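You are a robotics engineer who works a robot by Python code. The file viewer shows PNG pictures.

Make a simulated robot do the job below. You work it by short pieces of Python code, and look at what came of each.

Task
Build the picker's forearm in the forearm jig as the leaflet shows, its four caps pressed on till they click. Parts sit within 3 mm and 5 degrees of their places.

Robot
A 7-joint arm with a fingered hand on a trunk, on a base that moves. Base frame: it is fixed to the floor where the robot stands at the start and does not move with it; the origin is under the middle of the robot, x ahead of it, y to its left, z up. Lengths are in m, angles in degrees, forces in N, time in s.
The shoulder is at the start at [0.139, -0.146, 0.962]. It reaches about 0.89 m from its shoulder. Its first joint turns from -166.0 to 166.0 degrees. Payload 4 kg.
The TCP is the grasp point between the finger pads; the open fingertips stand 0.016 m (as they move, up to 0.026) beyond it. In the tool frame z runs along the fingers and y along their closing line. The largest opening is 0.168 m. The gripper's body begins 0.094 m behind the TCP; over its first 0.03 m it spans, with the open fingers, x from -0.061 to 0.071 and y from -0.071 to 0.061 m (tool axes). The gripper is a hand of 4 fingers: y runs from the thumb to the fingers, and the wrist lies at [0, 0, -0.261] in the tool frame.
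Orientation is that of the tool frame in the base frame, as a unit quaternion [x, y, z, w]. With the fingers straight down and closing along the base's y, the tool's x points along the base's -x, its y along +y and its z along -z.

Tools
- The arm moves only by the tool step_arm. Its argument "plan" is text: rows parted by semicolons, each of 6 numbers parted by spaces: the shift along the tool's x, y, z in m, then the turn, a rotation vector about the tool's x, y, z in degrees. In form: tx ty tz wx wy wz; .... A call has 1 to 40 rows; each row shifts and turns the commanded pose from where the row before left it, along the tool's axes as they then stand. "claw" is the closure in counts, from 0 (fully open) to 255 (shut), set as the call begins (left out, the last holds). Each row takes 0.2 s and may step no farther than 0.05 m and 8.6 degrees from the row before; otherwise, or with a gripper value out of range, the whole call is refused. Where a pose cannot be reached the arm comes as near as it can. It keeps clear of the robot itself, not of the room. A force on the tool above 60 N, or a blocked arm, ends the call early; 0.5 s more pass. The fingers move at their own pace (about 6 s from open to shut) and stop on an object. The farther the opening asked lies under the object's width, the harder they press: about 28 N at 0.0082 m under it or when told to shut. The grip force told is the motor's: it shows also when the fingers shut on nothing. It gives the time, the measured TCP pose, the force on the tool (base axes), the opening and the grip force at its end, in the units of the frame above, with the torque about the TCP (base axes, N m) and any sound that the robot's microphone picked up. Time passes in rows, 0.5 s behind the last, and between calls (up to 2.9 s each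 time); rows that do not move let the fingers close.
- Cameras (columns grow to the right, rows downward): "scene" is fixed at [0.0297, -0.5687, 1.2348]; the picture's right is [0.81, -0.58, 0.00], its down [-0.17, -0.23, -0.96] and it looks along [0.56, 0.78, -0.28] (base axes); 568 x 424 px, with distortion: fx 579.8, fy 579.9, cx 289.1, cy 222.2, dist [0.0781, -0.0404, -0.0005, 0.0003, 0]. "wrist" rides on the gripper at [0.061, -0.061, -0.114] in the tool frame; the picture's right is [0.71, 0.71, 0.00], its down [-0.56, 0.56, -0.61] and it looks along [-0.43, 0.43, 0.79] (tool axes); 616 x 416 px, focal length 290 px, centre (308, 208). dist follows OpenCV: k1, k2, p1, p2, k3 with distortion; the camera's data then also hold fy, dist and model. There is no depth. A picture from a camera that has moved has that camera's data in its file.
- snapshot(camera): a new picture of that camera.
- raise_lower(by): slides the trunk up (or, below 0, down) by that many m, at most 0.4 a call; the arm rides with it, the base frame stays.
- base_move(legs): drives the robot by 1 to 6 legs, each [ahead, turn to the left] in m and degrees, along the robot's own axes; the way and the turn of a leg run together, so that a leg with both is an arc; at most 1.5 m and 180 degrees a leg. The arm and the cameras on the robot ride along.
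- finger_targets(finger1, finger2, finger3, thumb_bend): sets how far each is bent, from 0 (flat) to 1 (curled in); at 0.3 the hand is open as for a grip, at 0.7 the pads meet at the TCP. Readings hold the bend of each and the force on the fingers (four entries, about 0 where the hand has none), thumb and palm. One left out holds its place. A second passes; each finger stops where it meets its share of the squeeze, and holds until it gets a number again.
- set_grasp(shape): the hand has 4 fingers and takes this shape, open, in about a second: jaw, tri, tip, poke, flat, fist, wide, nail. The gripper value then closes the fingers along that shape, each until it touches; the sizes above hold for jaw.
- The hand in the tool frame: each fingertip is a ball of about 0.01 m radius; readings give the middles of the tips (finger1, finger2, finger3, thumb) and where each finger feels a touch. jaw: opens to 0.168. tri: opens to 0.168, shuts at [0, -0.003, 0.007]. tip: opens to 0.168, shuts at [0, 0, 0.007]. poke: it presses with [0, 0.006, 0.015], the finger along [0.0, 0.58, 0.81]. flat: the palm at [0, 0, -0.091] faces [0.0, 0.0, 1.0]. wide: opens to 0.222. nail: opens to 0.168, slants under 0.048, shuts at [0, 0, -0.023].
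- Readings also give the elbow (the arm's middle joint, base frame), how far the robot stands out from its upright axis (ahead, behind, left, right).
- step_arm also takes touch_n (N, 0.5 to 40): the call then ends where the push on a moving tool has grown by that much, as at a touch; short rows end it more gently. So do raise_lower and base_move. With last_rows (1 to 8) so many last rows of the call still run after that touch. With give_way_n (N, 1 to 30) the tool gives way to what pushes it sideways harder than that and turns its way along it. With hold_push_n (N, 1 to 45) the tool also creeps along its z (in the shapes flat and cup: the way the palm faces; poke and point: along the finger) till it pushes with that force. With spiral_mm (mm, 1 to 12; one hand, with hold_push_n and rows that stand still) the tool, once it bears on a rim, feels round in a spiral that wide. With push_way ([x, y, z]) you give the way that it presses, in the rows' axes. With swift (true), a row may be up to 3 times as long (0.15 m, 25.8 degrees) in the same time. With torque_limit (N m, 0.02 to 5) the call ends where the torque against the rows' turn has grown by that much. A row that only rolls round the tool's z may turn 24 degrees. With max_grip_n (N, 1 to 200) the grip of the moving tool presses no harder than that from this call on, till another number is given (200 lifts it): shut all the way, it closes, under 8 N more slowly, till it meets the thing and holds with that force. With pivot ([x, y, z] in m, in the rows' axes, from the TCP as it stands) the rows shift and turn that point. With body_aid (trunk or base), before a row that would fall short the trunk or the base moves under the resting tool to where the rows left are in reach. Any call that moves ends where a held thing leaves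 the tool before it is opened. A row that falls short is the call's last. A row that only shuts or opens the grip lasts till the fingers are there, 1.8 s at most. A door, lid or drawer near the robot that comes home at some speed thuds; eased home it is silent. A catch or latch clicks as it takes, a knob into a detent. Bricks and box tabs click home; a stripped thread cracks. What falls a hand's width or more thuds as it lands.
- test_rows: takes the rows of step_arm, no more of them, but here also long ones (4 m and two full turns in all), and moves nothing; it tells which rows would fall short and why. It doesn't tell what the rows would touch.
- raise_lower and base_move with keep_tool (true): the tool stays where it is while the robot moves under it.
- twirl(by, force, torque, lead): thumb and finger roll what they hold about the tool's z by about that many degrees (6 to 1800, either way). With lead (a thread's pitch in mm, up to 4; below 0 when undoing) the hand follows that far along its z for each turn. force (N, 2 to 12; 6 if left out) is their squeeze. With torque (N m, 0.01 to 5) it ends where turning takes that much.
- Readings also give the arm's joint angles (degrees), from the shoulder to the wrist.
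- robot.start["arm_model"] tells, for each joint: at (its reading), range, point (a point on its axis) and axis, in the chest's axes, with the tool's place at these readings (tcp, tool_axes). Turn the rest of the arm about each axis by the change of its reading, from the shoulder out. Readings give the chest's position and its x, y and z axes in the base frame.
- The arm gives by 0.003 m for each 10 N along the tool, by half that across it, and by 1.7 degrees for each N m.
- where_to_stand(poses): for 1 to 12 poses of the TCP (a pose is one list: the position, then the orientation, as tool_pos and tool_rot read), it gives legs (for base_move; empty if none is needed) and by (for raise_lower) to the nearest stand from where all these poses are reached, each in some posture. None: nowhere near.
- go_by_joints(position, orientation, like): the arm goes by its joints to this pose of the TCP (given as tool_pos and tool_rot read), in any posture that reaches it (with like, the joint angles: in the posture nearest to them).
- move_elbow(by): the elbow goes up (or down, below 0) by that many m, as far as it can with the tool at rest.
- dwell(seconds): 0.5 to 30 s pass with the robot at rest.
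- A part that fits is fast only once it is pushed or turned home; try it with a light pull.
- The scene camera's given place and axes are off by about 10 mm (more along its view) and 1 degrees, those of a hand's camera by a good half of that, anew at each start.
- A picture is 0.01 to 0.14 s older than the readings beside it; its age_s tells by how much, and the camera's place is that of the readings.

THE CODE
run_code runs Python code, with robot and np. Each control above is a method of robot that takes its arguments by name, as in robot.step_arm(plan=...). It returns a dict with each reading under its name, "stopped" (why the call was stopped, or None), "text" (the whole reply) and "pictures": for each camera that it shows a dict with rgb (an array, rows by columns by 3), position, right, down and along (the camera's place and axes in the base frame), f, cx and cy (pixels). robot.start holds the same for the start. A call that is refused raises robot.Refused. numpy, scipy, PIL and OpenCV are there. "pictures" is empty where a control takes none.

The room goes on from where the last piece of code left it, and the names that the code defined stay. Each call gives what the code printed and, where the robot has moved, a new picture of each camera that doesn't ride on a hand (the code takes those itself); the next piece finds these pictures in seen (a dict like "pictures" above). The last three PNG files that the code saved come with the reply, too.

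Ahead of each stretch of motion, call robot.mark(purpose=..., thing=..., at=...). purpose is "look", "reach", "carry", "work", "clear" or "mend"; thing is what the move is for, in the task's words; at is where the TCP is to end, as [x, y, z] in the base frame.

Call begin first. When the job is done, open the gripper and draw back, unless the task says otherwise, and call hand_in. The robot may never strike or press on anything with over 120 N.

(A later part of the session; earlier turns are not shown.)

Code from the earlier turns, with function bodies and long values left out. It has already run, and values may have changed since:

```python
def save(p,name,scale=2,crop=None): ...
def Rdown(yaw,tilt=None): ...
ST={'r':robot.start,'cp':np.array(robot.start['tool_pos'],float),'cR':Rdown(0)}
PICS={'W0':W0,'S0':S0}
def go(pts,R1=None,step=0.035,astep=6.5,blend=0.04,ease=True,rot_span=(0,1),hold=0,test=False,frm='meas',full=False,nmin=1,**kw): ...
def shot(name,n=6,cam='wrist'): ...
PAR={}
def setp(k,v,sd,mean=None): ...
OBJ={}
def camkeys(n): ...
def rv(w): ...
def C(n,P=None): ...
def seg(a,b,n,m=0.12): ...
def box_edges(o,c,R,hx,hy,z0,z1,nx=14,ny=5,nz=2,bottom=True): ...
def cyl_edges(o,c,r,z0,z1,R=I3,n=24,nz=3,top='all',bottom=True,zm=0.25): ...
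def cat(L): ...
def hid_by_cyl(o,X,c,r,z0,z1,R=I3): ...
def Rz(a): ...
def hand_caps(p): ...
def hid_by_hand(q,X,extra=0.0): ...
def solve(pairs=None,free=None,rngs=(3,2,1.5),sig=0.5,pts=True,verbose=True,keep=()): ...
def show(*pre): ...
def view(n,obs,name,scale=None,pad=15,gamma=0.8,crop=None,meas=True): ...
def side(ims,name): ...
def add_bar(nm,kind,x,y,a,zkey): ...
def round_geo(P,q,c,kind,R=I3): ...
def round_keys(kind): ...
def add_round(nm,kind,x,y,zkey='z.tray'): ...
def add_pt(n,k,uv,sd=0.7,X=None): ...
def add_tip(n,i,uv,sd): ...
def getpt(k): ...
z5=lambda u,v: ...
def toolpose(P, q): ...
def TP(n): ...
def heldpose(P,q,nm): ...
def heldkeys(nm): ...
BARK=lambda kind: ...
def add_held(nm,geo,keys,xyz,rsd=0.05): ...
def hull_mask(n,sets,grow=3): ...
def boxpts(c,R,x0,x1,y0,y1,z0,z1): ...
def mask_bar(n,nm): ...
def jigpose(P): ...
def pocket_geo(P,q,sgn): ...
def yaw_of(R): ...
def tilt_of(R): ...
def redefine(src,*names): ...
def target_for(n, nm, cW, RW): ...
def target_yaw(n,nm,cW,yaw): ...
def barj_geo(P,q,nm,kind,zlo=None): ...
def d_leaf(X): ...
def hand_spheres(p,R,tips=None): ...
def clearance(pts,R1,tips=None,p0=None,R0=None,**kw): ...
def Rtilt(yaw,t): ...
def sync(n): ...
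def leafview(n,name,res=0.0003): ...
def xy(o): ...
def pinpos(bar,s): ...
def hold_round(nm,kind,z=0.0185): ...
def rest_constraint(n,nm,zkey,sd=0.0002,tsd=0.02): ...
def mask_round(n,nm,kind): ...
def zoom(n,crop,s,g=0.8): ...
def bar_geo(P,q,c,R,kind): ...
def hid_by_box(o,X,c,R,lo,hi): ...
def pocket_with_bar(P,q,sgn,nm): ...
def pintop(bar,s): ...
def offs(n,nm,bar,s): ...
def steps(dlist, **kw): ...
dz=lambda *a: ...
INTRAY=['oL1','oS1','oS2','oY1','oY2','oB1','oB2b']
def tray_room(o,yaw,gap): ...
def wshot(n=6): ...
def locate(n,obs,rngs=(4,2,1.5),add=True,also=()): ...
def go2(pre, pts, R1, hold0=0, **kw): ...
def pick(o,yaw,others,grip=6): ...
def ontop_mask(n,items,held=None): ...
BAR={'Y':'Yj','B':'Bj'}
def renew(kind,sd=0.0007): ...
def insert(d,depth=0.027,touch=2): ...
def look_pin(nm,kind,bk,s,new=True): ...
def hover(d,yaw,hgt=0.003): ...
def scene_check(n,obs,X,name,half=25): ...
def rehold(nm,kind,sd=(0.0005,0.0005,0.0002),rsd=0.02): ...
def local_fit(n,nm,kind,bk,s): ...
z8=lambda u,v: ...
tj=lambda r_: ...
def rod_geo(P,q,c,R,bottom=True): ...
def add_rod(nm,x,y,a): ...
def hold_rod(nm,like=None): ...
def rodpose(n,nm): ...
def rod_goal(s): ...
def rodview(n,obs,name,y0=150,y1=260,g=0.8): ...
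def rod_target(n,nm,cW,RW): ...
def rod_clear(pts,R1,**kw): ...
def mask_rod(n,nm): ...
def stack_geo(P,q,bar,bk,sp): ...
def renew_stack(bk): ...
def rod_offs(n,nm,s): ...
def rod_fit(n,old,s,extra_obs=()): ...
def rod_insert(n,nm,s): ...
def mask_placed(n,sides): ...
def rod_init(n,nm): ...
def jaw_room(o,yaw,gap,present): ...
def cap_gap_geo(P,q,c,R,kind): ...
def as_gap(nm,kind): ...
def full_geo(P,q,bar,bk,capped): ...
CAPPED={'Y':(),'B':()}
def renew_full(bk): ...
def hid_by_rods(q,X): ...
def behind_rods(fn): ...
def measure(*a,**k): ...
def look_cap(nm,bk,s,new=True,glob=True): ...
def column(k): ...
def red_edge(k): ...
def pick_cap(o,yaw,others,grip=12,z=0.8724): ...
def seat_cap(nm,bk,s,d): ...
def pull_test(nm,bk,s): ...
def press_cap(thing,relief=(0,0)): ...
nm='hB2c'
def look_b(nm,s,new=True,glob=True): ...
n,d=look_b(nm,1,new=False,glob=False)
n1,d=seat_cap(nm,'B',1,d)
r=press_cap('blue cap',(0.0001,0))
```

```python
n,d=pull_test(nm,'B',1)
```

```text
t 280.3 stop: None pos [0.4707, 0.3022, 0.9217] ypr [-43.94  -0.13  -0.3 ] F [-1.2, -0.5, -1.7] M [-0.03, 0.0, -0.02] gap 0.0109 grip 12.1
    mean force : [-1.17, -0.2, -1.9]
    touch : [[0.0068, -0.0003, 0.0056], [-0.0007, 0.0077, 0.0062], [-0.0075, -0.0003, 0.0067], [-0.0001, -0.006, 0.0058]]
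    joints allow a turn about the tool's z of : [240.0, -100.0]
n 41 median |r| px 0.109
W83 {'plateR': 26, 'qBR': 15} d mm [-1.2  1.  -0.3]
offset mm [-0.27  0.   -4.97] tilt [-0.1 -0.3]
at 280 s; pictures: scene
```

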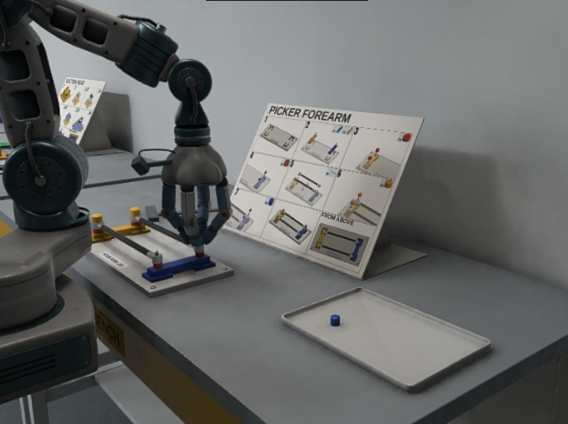

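```python
r=steps(dz(-1.2,-1.1))
robot.mark(purpose='clear',thing='blue cap',at=list(ST['cp']+[0,0,0.032]))
r=steps(dz(0,0,0,3,7,10,12),claw=218)
CAPPED['B']=(1,)
n=wshot();locate(n,[BAR['B'],'plateR','qBR'],add=False);sync(n)
view(n,[BAR['B']],'a.png',4,crop=(200,60,420,260),gamma=0.6)
print(xy('oB1'),INTRAY)
```

```text
t 281.0 stop: None pos [0.4715, 0.3025, 0.9193] ypr [-43.94  -0.13  -0.3 ] F [-1.4, 0.2, -1.1] M [-0.02, -0.01, 0.0] gap 0.0109 grip 12.2
    touch : [[0.0073, 0.0007, 0.006], [-0.0009, 0.0072, 0.0057], [-0.0077, -0.0005, 0.0065], [-0.0001, -0.0062, 0.0063]]
    joints allow a turn about the tool's z of : [240.0, -100.0]
t 283.5 stop: None pos [0.4708, 0.3009, 0.9508] ypr [-43.94  -0.13  -0.3 ] F [-0.9, -1.1, -0.6] M [-0.02, -0.02, -0.01] gap 0.0258 grip 0.1
    joints allow a turn about the tool's z of : [240.0, -100.0]
n 117 median |r| px 0.294
W84 {'Bk11': 71, 'plateR': 27, 'qBR': 19} d mm [-1.2  0.5  0.2]
[ 0.523  -0.0021] ['oB1']
at 283 s; pictures: scene, a.png
```

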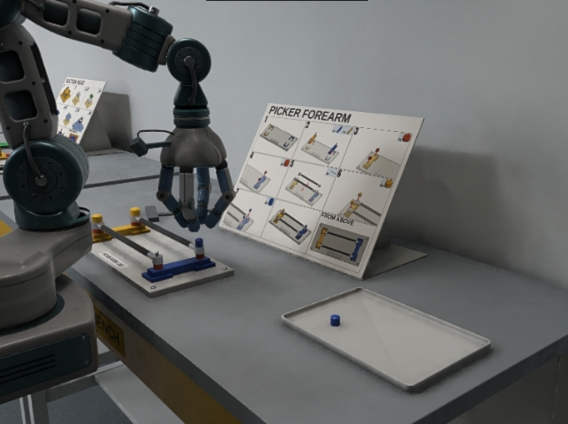

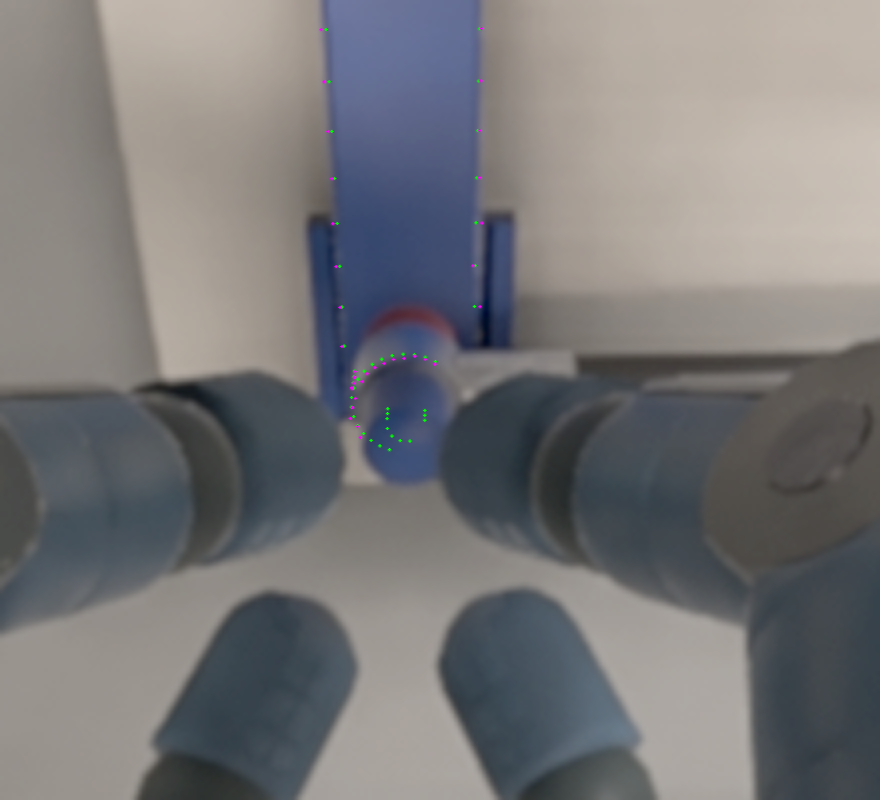

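```python
yaw=-43.5;c=xy('oB1');cp=ST['cp'].copy()
robot.mark(purpose='reach',thing='blue cap',at=[c[0],c[1],0.8718])
r=go2([],[cp+[0.005,-0.04,0.012],[0.5,0.1,0.958],[*c,0.935],[*c,0.90]],Rdown(yaw),step=0.045,blend=0.05,claw=220)
n=wshot();locate(n,['oB1']);sync(n)
print(xy('oB1'),ST['cp'])
view(n,['oB1'],'a.png',5,crop=(230,100,390,260),gamma=0.6)
```

```text
t 285.9 stop: None pos [0.5262, -0.0014, 0.8981] ypr [-43.33  -0.23   0.28] F [0.5, -0.2, 0.2] M [-0.03, 0.0, 0.0] gap 0.0223 grip 0.0
    joints allow a turn about the tool's z of : [270.0, -70.0]
n 30 median |r| px 0.181
W85 {'oB1': 30} d mm [-0.8  1.1 -0.4]
[ 0.523  -0.0021] [ 0.5262 -0.0017  0.8961]
at 286 s; pictures: scene, a.png
```

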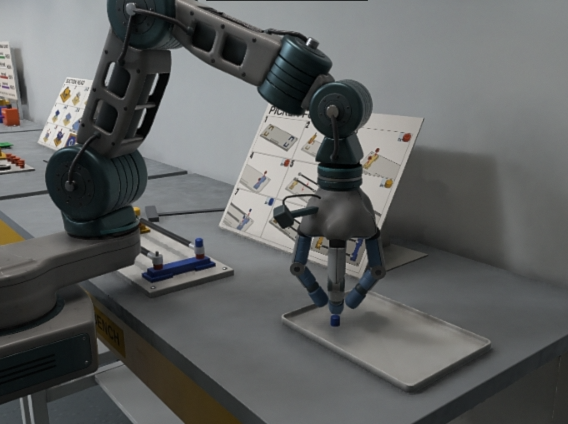

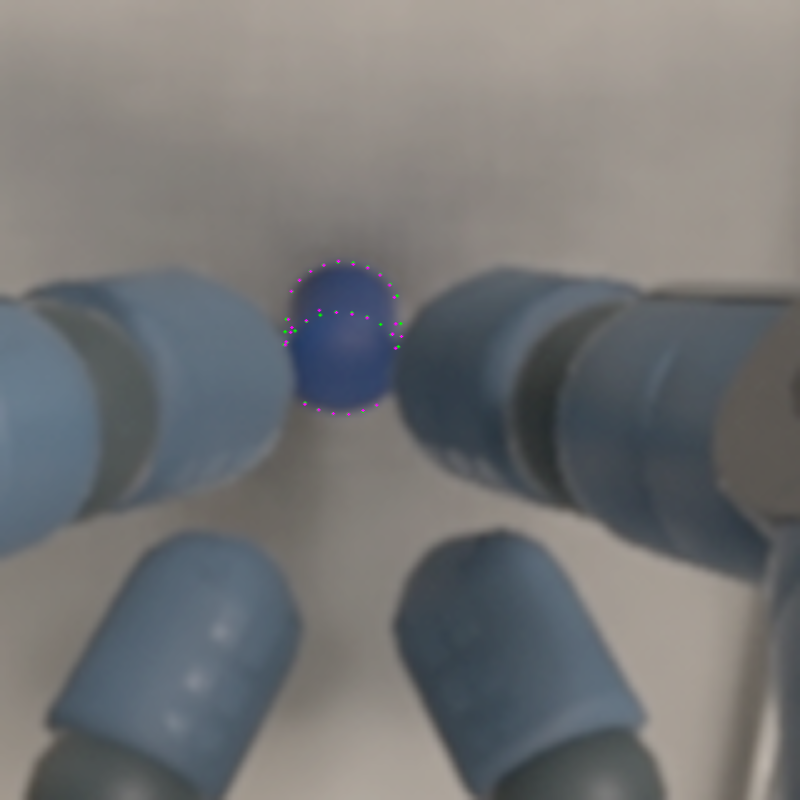

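```python
s_=robot.snapshot(camera='wrist');print(s_['text'][:900])
```

```text
taken
at 286 s; pictures: none, as the robot has not moved
```

```python
n=wshot();locate(n,['oB1'],add=False);sync(n);print(ST['cp'], PICS[n].keys()); print(PICS[n]['position'],PICS['W85']['position'])
print(ST['r']['text'])
```

```text
n 29 median |r| px 0.214
W86 {'oB1': 29} d mm [-0.9  1.1 -0.4]
[ 0.5262 -0.0017  0.8961] dict_keys(['position', 'right', 'down', 'along', 'f', 'cx', 'cy', 'age_s', 'rgb', 'tp', 'tq', 'tips', 'cp', 'cq', 'r', '_R', '_f'])
[ 0.4408 -0.0058  1.0094] [ 0.4408 -0.0058  1.0094]
t: 285.9
tool_pos: [0.5262, -0.0014, 0.8981]
tool_rot: [0.369, 0.929, 0.003, 0.001]
ft_force: [0.5, -0.2, 0.2]
moment: [-0.03, 0.0, 0.0]
finger_gap: 0.0223
grip_force: 0.0
shape: jaw
bend: [0.65, 0.65, 0.65, 0.65]
finger forces: [0.0, 0.0, 0.0, 0.0, 0.0, 0.1]
fingertips: [[0.0207, 0.0003, 0.0073], [0.0007, 0.0213, 0.0067], [-0.0219, 0.0003, 0.0065], [-0.0002, -0.0208, 0.0071]]
joint angles: [-11.8, 69.6, 19.1, 102.5, -0.6, 58.6, -102.6]
elbow: [0.3798, 0.2145, 1.2797]
joints allow a turn about the tool's z of: [270.0, -70.0]
trunk travel left (down, up): [-0.526, 0.064]
robot x, y, heading: [0.0914, 0.2761, 1.7]
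stands out: [0.487, 0.255, 0.267, 0.348]
chest position: [0.0903, 0.2744, 1.0417]
chest axes: [[0.9997, 0.0243, 0.0001], [-0.0243, 0.9997, -0.0001], [-0.0001, 0.0001, 1.0]]
at 286 s; pictures: none, as the robot has not moved
```

```python
c=xy('oB1');g=np.array([c[0],c[1],0.8718])
r=go([g+[0,0,.015],g],Rdown(yaw),frm='cmd',step=0.005,blend=0.004,touch_n=2)
n=wshot();locate(n,['oB1'],add=False);p_,R_=TP(n);print(p_,p_-g)
view(n,['oB1'],'a.png',5,crop=(230,100,390,260),gamma=0.6)
```

```text
t 287.6 stop: None pos [0.5209, -0.0013, 0.8723] ypr [-43.79   0.11   0.04] F [0.5, -1.0, -0.2] M [0.01, 0.05, -0.03] gap 0.0223 grip 0.0
    joints allow a turn about the tool's z of : [270.0, -70.0]
n 34 median |r| px 0.27
W87 {'oB1': 34} d mm [-0.1  0.2 -0.1]
[ 0.5227 -0.002   0.8714] [-0.0003  0.0001 -0.0004]
at 288 s; pictures: scene, a.png
```

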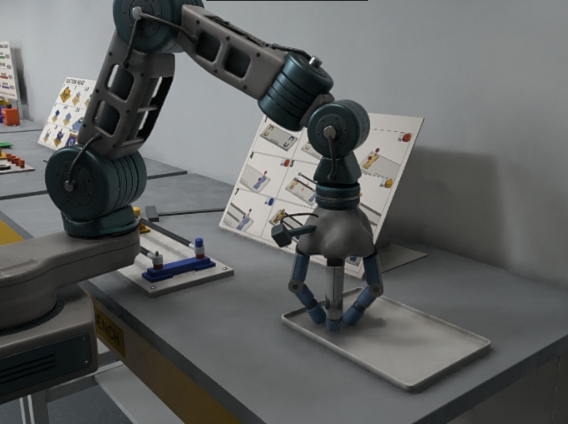

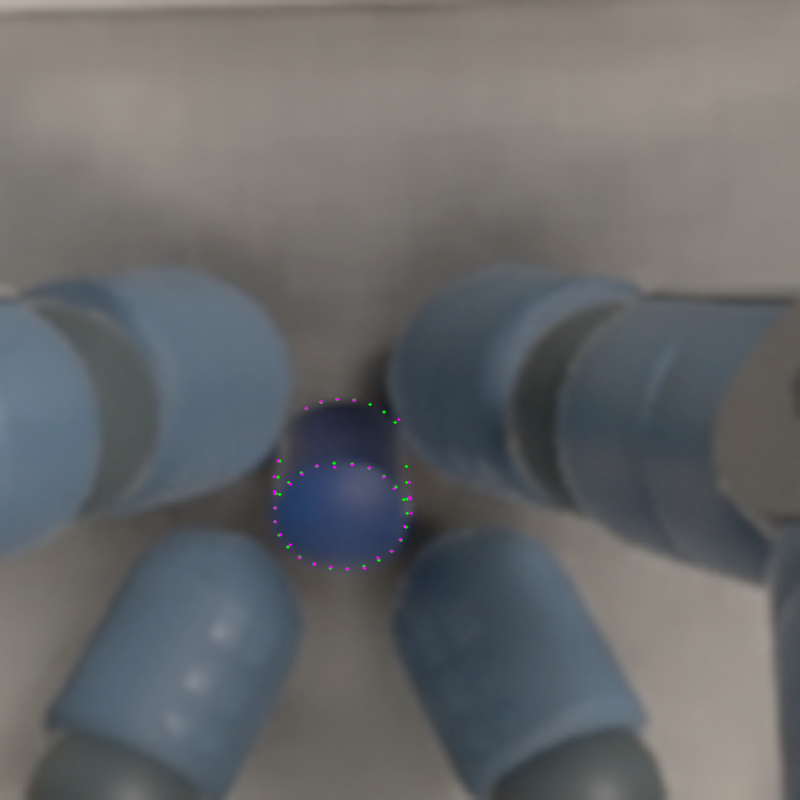

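```python
sync(n)
r=go(ST['cp'],frm='cmd',claw=255,max_grip_n=12,hold=2)
nm='hB1c';hold_round(nm,'B',0.0192)
print([ (k,PAR[k]) for k in PAR if k.startswith('hB2c')], OBJ['hB2c'].get('extra'))
PAR[nm+'.x']=0.0002;PAR[nm+'.y']=0.0004;OBJ[nm]['extra']=-0.1
n=wshot()
view(n,[nm],'a.png',7,crop=(250,120,350,230),gamma=0.6)
print(r['fingertips'])
```

```text
t 289.5 stop: None pos [0.5209, -0.0013, 0.8724] ypr [-43.79   0.11   0.04] F [0.6, 0.5, 0.1] M [0.01, 0.02, -0.01] gap 0.01 grip 12.3
    mean force : [0.07, -0.06, 0.29]
    touch : [[0.0063, -0.0004, 0.0063], [-0.0003, 0.0079, 0.0061], [-0.0066, -0.0001, 0.0054], [-0.0001, -0.0062, 0.0061]]
    joints allow a turn about the tool's z of : [270.0, -70.0]
[('hB2c.x', 0.0), ('hB2c.rx', 0.0), ('hB2c.y', 0.0006), ('hB2c.ry', 0.0), ('hB2c.z', 0.0198), ('hB2c.rz', 0.0)] -0.1
[[0.013, 0.0003, 0.0056], [0.0005, 0.0131, 0.006], [-0.0153, -0.0003, 0.0056], [-0.0003, -0.0132, 0.0052]]
at 290 s; pictures: scene, a.png
```

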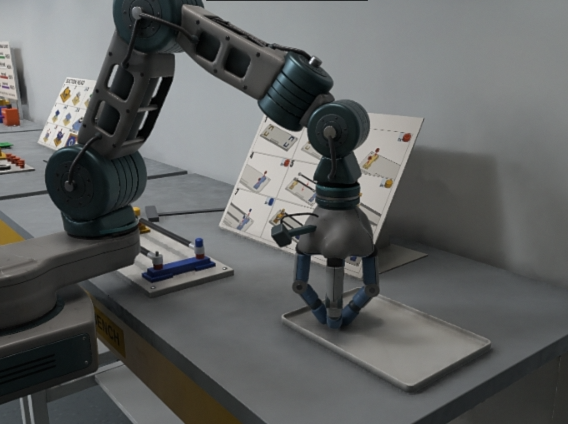

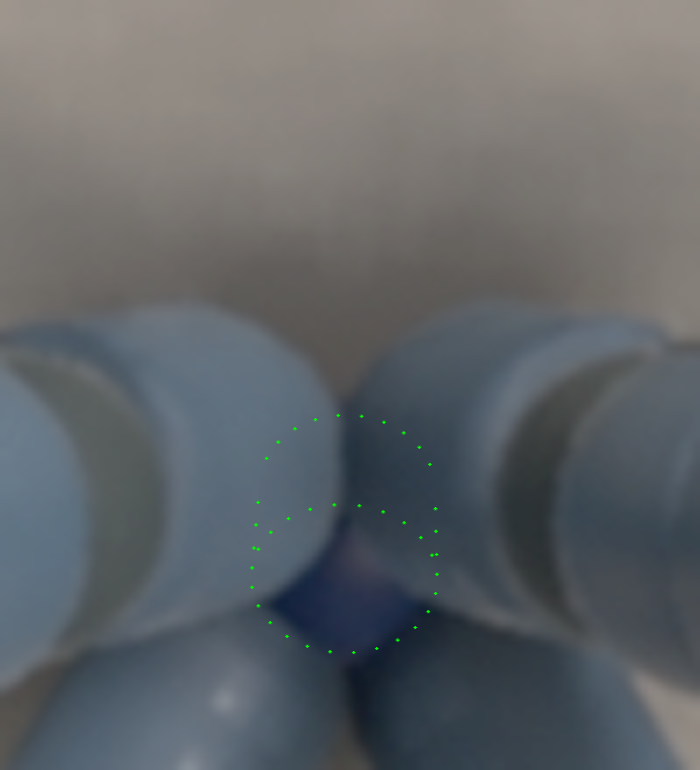

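```python
INTRAY.remove('oB1')
pt=pintop(BAR['B'],-1);print(pt)
robot.mark(purpose='carry',thing='blue cap',at=list(pt+[0,0,0.012]))
cp=ST['cp'].copy()
pts=[cp+[0,0,0.06],[0.49,0.09,0.965],pt+[0.012,-0.04,0.066],pt+[0,0,0.06]]
go2(dz(3,6),pts,Rdown(yaw),step=0.045,blend=0.05,test=True)
```

```text
[0.3913 0.301  0.9063]
13 every row is in reach
fingertips at the last pose, as now bent (base frame): [[0.38, 0.309, 0.963], [0.399, 0.31, 0.963], [0.4, 0.29, 0.963], [0.381, 0.29, 0.963]]
at 290 s; pictures: scene
```

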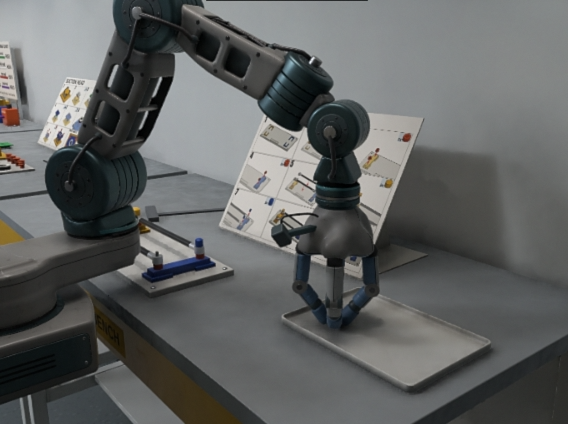

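```python
r=go2(dz(3,6),pts,Rdown(yaw),step=0.045,blend=0.05)
print(r['joint angles'])
n,d=look_b(nm,-1)
view(n,[nm,BAR['B']],'a.png',5,crop=(230,80,390,240),gamma=0.6)
save(PICS[n],'b.png',2)
```

```text
t 292.6 stop: None pos [0.39, 0.2991, 0.9675] ypr [-43.43   0.06   0.15] F [0.3, 0.1, -0.3] M [-0.01, 0.05, -0.01] gap 0.0105 grip 12.1
    touch : [[0.0067, 0.0, 0.0061], [0.0, 0.0073, 0.0058], [-0.0067, -0.0001, 0.0058], [-0.0006, -0.007, 0.0066]]
    joints allow a turn about the tool's z of : [250.0, -90.0]
[-50.0, 90.1, -32.3, 141.1, -0.4, 71.4, -84.9]
n 104 median |r| px 0.286
W89 {'Bk12': 48, 'plateR': 40, 'qBR': 16} d mm [ 0.8  0.8 -0.4]
n 102 median |r| px 0.131
W89 {'Bk12': 46, 'plateR': 39, 'qBR': 17} d mm [0.8 0.7 0.2]
n 9954 median |r| px 0.106
cal change [ 0. -0. -0.]
Bk12.x=0.4323(0.2)  Bk12.y=0.3013(0.4)  Bk12.a=0.0222(8.9)  Bk12.s0.x=-0.0001(0.2)  Bk12.s0.y=0.0000(0.2)  Bk12.s2.x=0.0000(0.2)  Bk12.s2.y=0.0000(0.2)
offset mm [-2.65 -0.18 42.3 ] tilt [0.2 0.3]
at 293 s; pictures: scene, a.png, b.png
```

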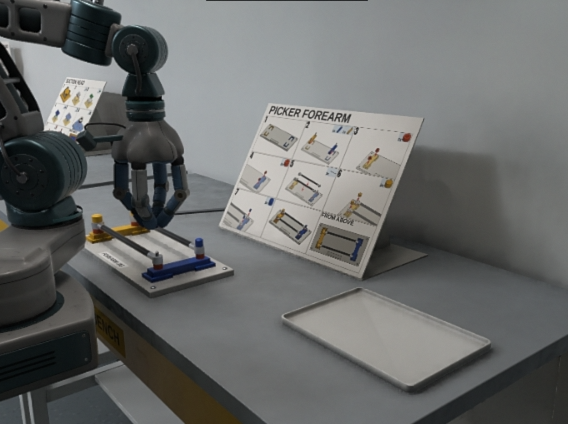

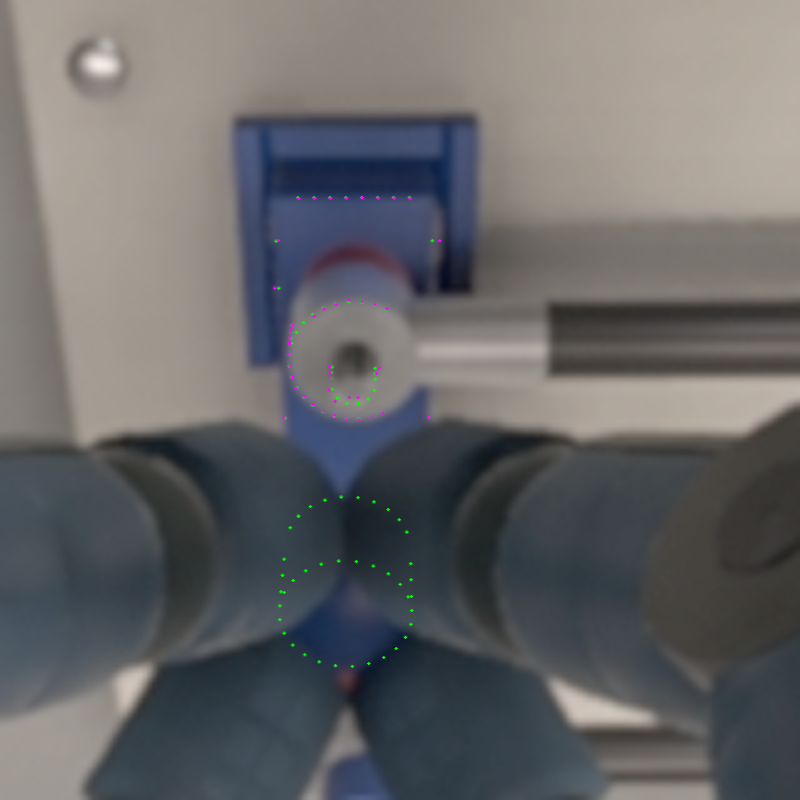

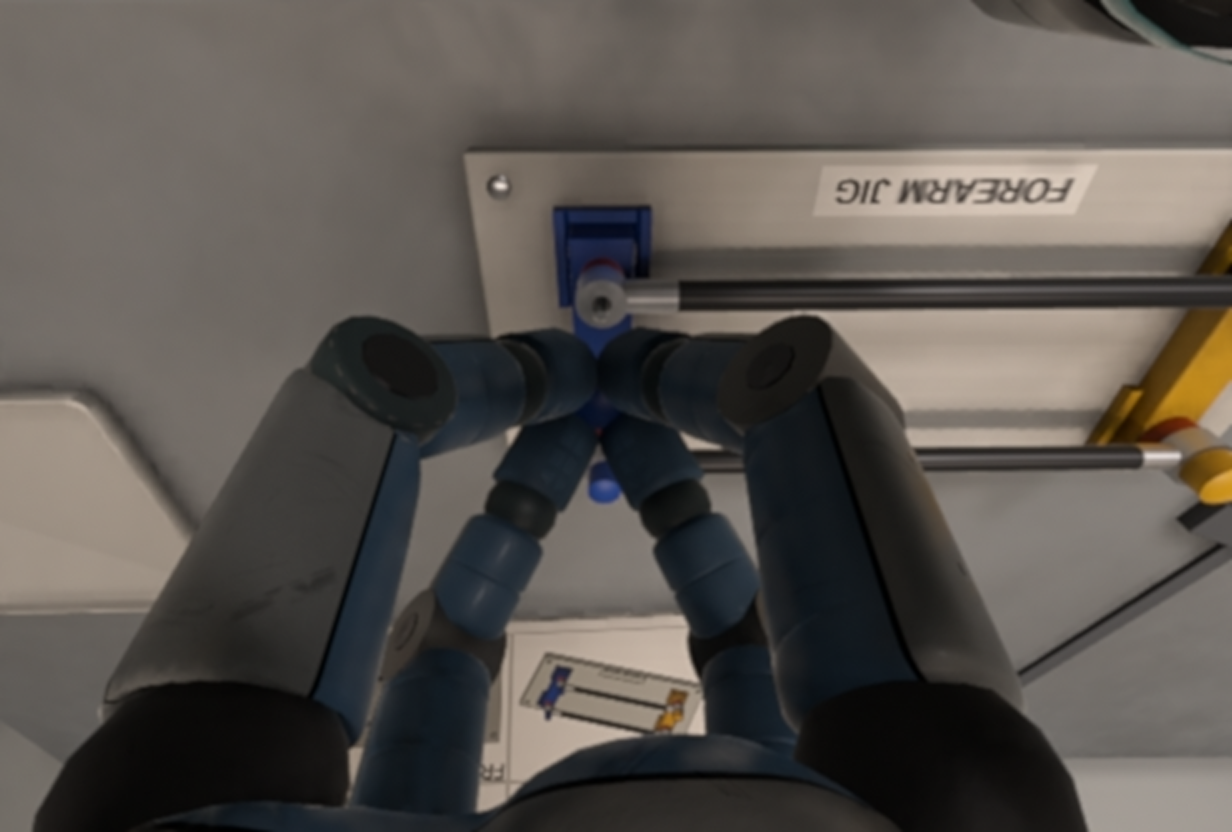

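```python
PAR[nm+'.x']=0.0;PAR[nm+'.y']=0.00055
d=offs(n,nm,BAR['B'],-1)
hover(d,yaw,0.0024)
n,d=look_b(nm,-1,new=False,glob=False)
view(n,[nm,BAR['B']],'a.png',7,crop=(250,120,350,230),gamma=0.6)
```

```text
offset mm [-2.4  -0.21 42.3 ] tilt [0.2 0.3]
t 294.5 stop: None pos [0.3911, 0.3003, 0.9293] ypr [-43.43   0.08  -0.21] F [0.1, -0.2, -0.5] M [0.02, 0.02, -0.07] gap 0.0105 grip 11.9
    touch : [[0.0068, 0.0004, 0.0055], [0.0, 0.0071, 0.0057], [-0.0073, -0.0004, 0.0054], [-0.0008, -0.0069, 0.0059]]
    joints allow a turn about the tool's z of : [250.0, -90.0]
[-61.5, 99.4, -20.5, 141.0, 0.4, 59.5, -83.6]
n 82 median |r| px 0.241
W90 {'Bk12': 28, 'plateR': 33, 'qBR': 21} d mm [ 0.9  0.1 -0. ]
n 82 median |r| px 0.236
W90 {'Bk12': 28, 'plateR': 33, 'qBR': 21} d mm [0.9 0.1 0.1]
Bk12.x=0.4323(0.2)  Bk12.y=0.3013(0.4)  Bk12.a=0.0222(8.9)  Bk12.s0.x=-0.0001(0.2)  Bk12.s0.y=0.0000(0.2)  Bk12.s2.x=0.0000(0.2)  Bk12.s2.y=0.0000(0.2)
offset mm [-0.08  0.26  2.51] tilt [-0.2  0. ]
at 295 s; pictures: scene, a.png
```

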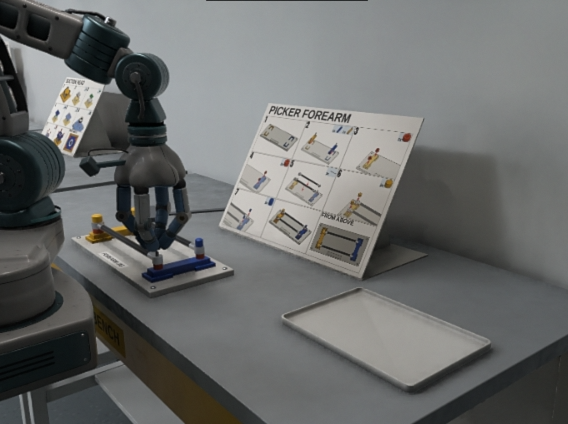

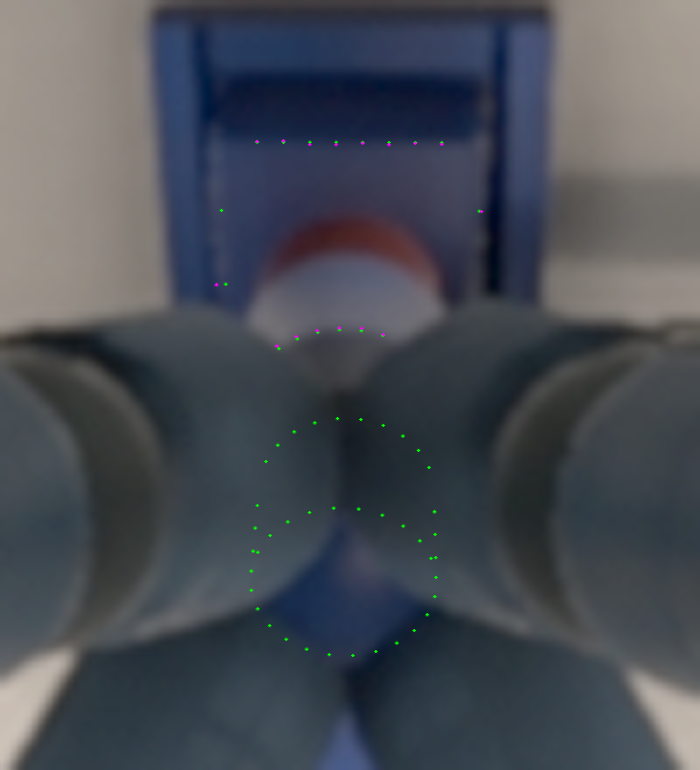

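```python
n1,d=seat_cap(nm,'B',-1,d)
print(d)
```

```text
t 297.3 stop: None pos [0.3926, 0.3009, 0.9188] ypr [-43.43   0.13  -0.32] F [0.5, -0.2, 0.5] M [0.02, -0.03, 0.0] gap 0.0105 grip 11.9
    touch : [[0.0069, 0.0006, 0.0055], [-0.0005, 0.0066, 0.0061], [-0.0075, 0.0, 0.006], [0.0002, -0.0069, 0.0063]]
    joints allow a turn about the tool's z of : [250.0, -90.0]
n 80 median |r| px 0.201
W91 {'Bk12': 27, 'plateR': 33, 'qBR': 20} d mm [ 0.1 -0.6  0.3]
offset mm [ 0.35 -0.42 -6.54] tilt [-0.3 -0. ]
[ 0.0004 -0.0004 -0.0065]
at 297 s; pictures: scene, a.png
```

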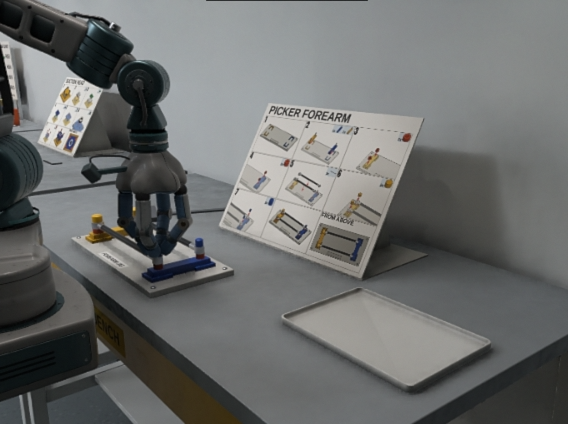

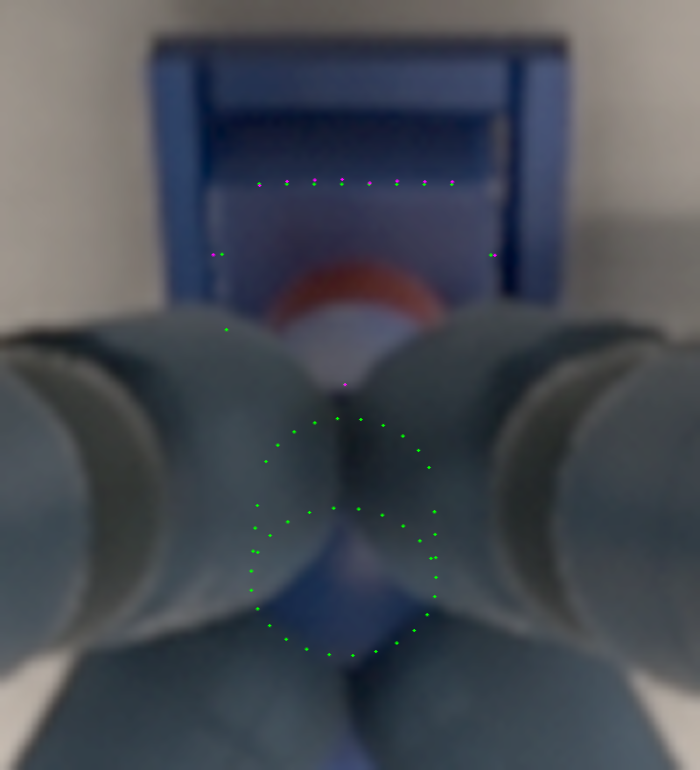

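```python
r=press_cap('blue cap',(0,0))
print(r.get('heard'))
```

```text
t 298.6 stop: None pos [0.3926, 0.2994, 0.9161] ypr [-43.33  -0.09  -0.4 ] F [-2.0, 1.6, 19.7] M [0.06, 0.0, -0.01] gap 0.0113 grip 12.2
    mean force : [-0.95, 1.41, 15.14]
    touch : [[0.0073, 0.0003, 0.0064], [-0.0005, 0.0071, 0.0064], [-0.0072, -0.0001, 0.0059], [-0.0002, -0.007, 0.0062]]
    joints allow a turn about the tool's z of : [250.0, -90.0]
    heard : snap
snap
at 299 s; pictures: scene
```

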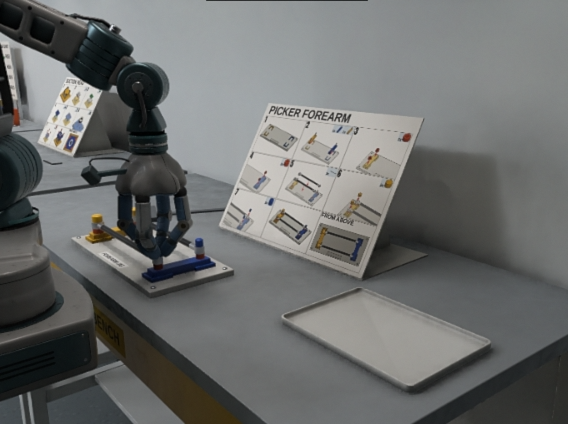

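```python
n,d=pull_test(nm,'B',-1)
view(n,[nm,BAR['B']],'a.png',7,crop=(250,120,350,230),gamma=0.6)
```

```text
t 300.3 stop: None pos [0.3916, 0.2995, 0.9204] ypr [-43.33   0.13  -0.32] F [0.6, -0.3, -1.4] M [0.0, 0.02, 0.0] gap 0.0112 grip 11.7
    mean force : [0.74, 0.21, -1.62]
    touch : [[0.0075, -0.0002, 0.0058], [0.0001, 0.0073, 0.0061], [-0.0075, -0.0008, 0.0062], [-0.0004, -0.0066, 0.0058]]
    joints allow a turn about the tool's z of : [250.0, -90.0]
n 54 median |r| px 0.111
W92 {'plateR': 33, 'qBR': 21} d mm [ 0.1 -0.5 -0.1]
offset mm [ 0.48 -0.   -5.38] tilt [-0.3 -0.1]
at 300 s; pictures: scene, a.png
```

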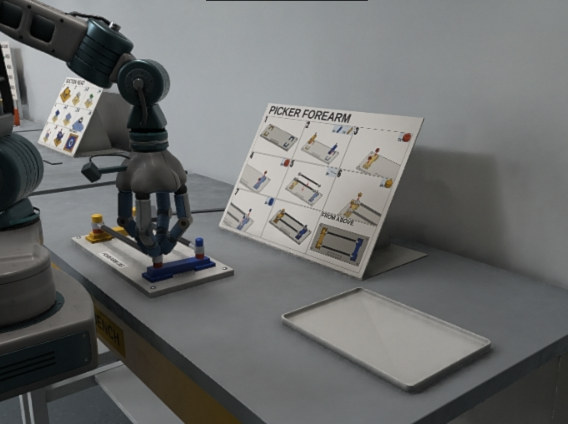

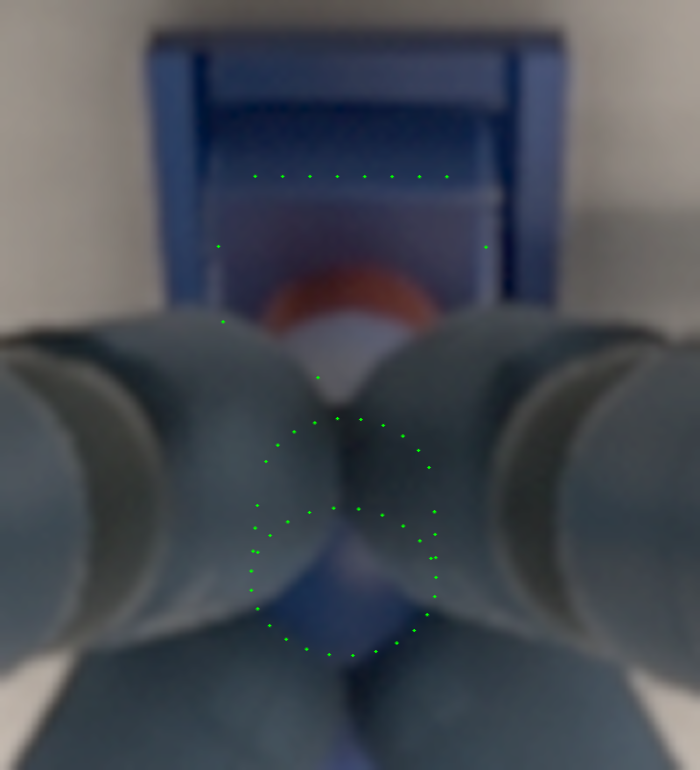

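```python
r=steps(dz(-1.5,-1.4))
pe=np.array([0.43,0.385,1.04])
robot.mark(purpose='clear',thing='blue cap',at=list(pe))
r=steps(dz(0,0,0,3,7,10,12),claw=218)
CAPPED['B']=(1,-1)
n=wshot();locate(n,['plateR','qBR'],add=False);sync(n)
view(n,[BAR['B']],'a.png',4,crop=(200,60,420,260),gamma=0.6)
cp=ST['cp'].copy()
go2([],[cp+[0.003,0.005,0.035],pe],Rdown(yaw),step=0.02,blend=0.03,test=True)
```

```text
t 301.1 stop: None pos [0.3916, 0.2998, 0.9184] ypr [-43.33   0.13  -0.32] F [-0.3, 0.4, -1.7] M [0.0, 0.01, 0.01] gap 0.0112 grip 12.1
    touch : [[0.0076, 0.0006, 0.0053], [0.0004, 0.0068, 0.0062], [-0.0076, 0.0001, 0.0061], [-0.0005, -0.0077, 0.0067]]
    joints allow a turn about the tool's z of : [250.0, -90.0]
t 303.5 stop: None pos [0.3929, 0.2991, 0.9509] ypr [-43.33   0.02  -0.36] F [-0.2, -0.2, 0.0] M [-0.06, 0.0, -0.01] gap 0.0255 grip 0.1
    joints allow a turn about the tool's z of : [250.0, -90.0]
n 60 median |r| px 0.096
W93 {'plateR': 35, 'qBR': 25} d mm [1.1 0.1 0.2]
9 every row is in reach
fingertips at the last pose, as now bent (base frame): [[0.415, 0.399, 1.033], [0.445, 0.401, 1.033], [0.446, 0.37, 1.034], [0.416, 0.369, 1.034]]
at 304 s; pictures: scene, a.png
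```

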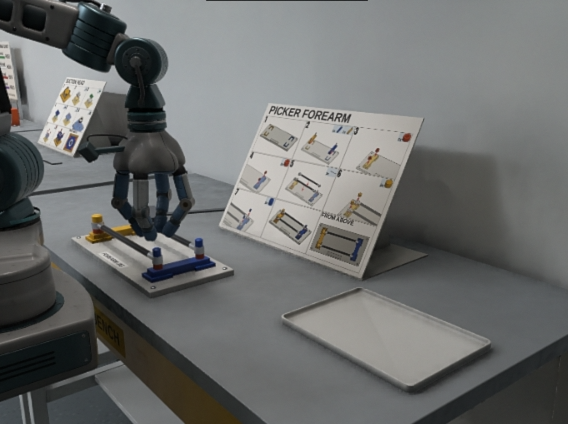

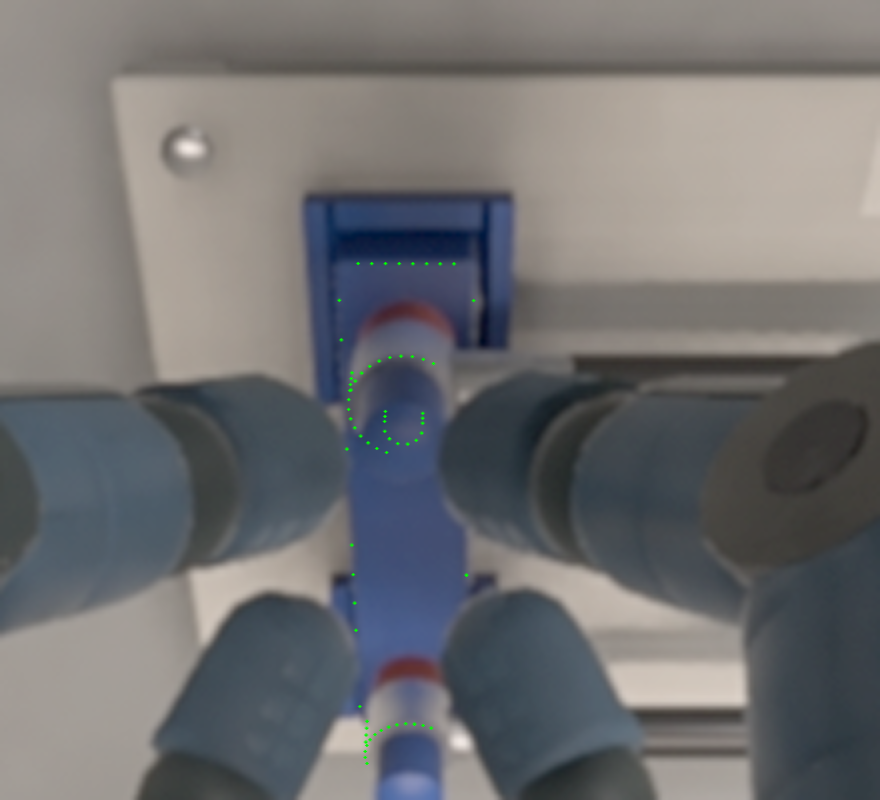

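```python
r=go2([],[cp+[0.003,0.005,0.035],pe],Rdown(yaw),step=0.02,blend=0.03,claw=100)
n=wshot()
save(PICS[n],'a.png',2)
shot('Sfin',cam='scene')
save(PICS['Sfin'],'b.png',6,crop=(60,190,250,310))
```

```text
t 305.8 stop: None pos [0.4308, 0.3848, 1.0399] ypr [-43.28   0.21   0.08] F [-0.1, 0.4, -0.5] M [-0.01, -0.01, 0.0] gap 0.1014 grip 0.1
    joints allow a turn about the tool's z of : [230.0, -110.0]
at 306 s; pictures: scene, a.png, b.png
```

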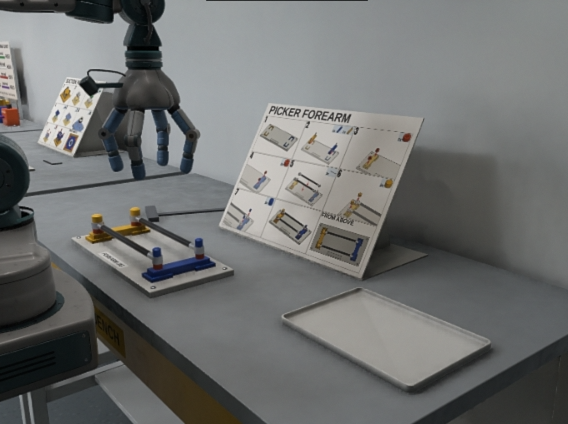

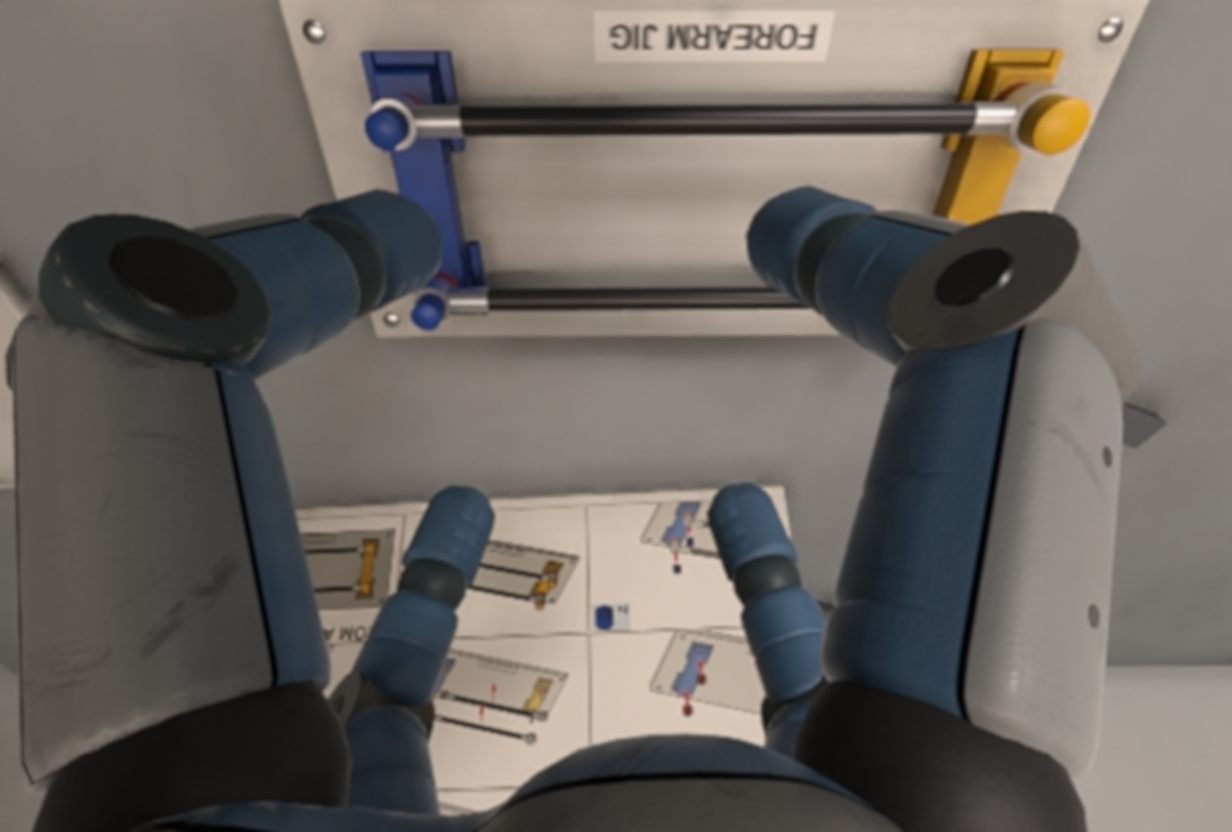

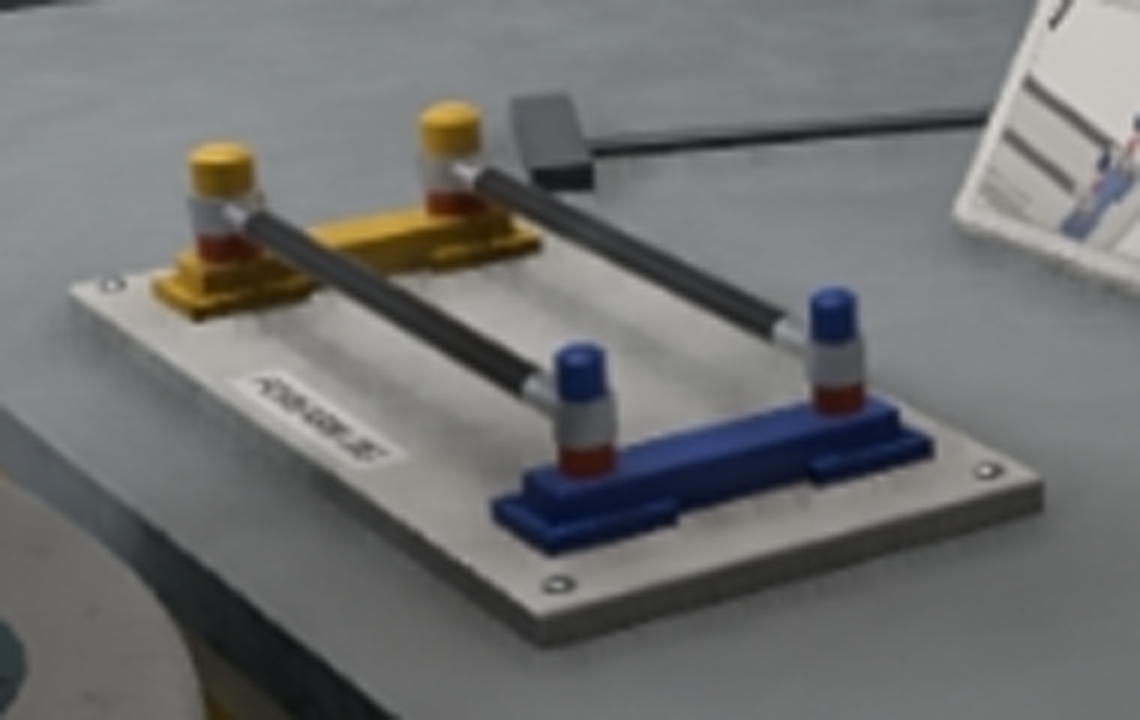

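```python
locate(n,['plateR','qBR','qYR'],add=False)
view(n,[BAR['B'],'qBR'],'a.png',6,crop=(160,10,280,180),gamma=0.6)
view(n,[BAR['Y'],'qYR'],'b.png',6,crop=(450,10,570,130),gamma=0.7)
for k in ['qBR',BAR['B'],'qYR',BAR['Y']]: show(k+'.')
print([ (k,round(PAR[k],4)) for k in PAR if k.startswith(('qB','qY'))])
save(PICS['Sfin'],'c.png',5,crop=(215,95,430,285))
```

```text
n 72 median |r| px 0.101
W94 {'plateR': 43, 'qBR': 18, 'qYR': 11} d mm [-0.4 -0.2 -0.4]

Bk12.x=0.4323(0.2)  Bk12.y=0.3013(0.4)  Bk12.a=0.0222(8.9)  Bk12.s0.x=-0.0001(0.2)  Bk12.s0.y=0.0000(0.2)  Bk12.s2.x=0.0000(0.2)  Bk12.s2.y=0.0000(0.2)

Yk10.x=0.4241(0.2)  Yk10.y=0.5622(0.2)  Yk10.a=0.0214(4.0)  Yk10.s0.x=0.0005(0.1)  Yk10.s0.y=-0.0001(0.2)  Yk10.s2.x=0.0001(0.2)  Yk10.s2.y=0.0000(0.2)
[]
at 306 s; pictures: a.png, b.png, c.png
```

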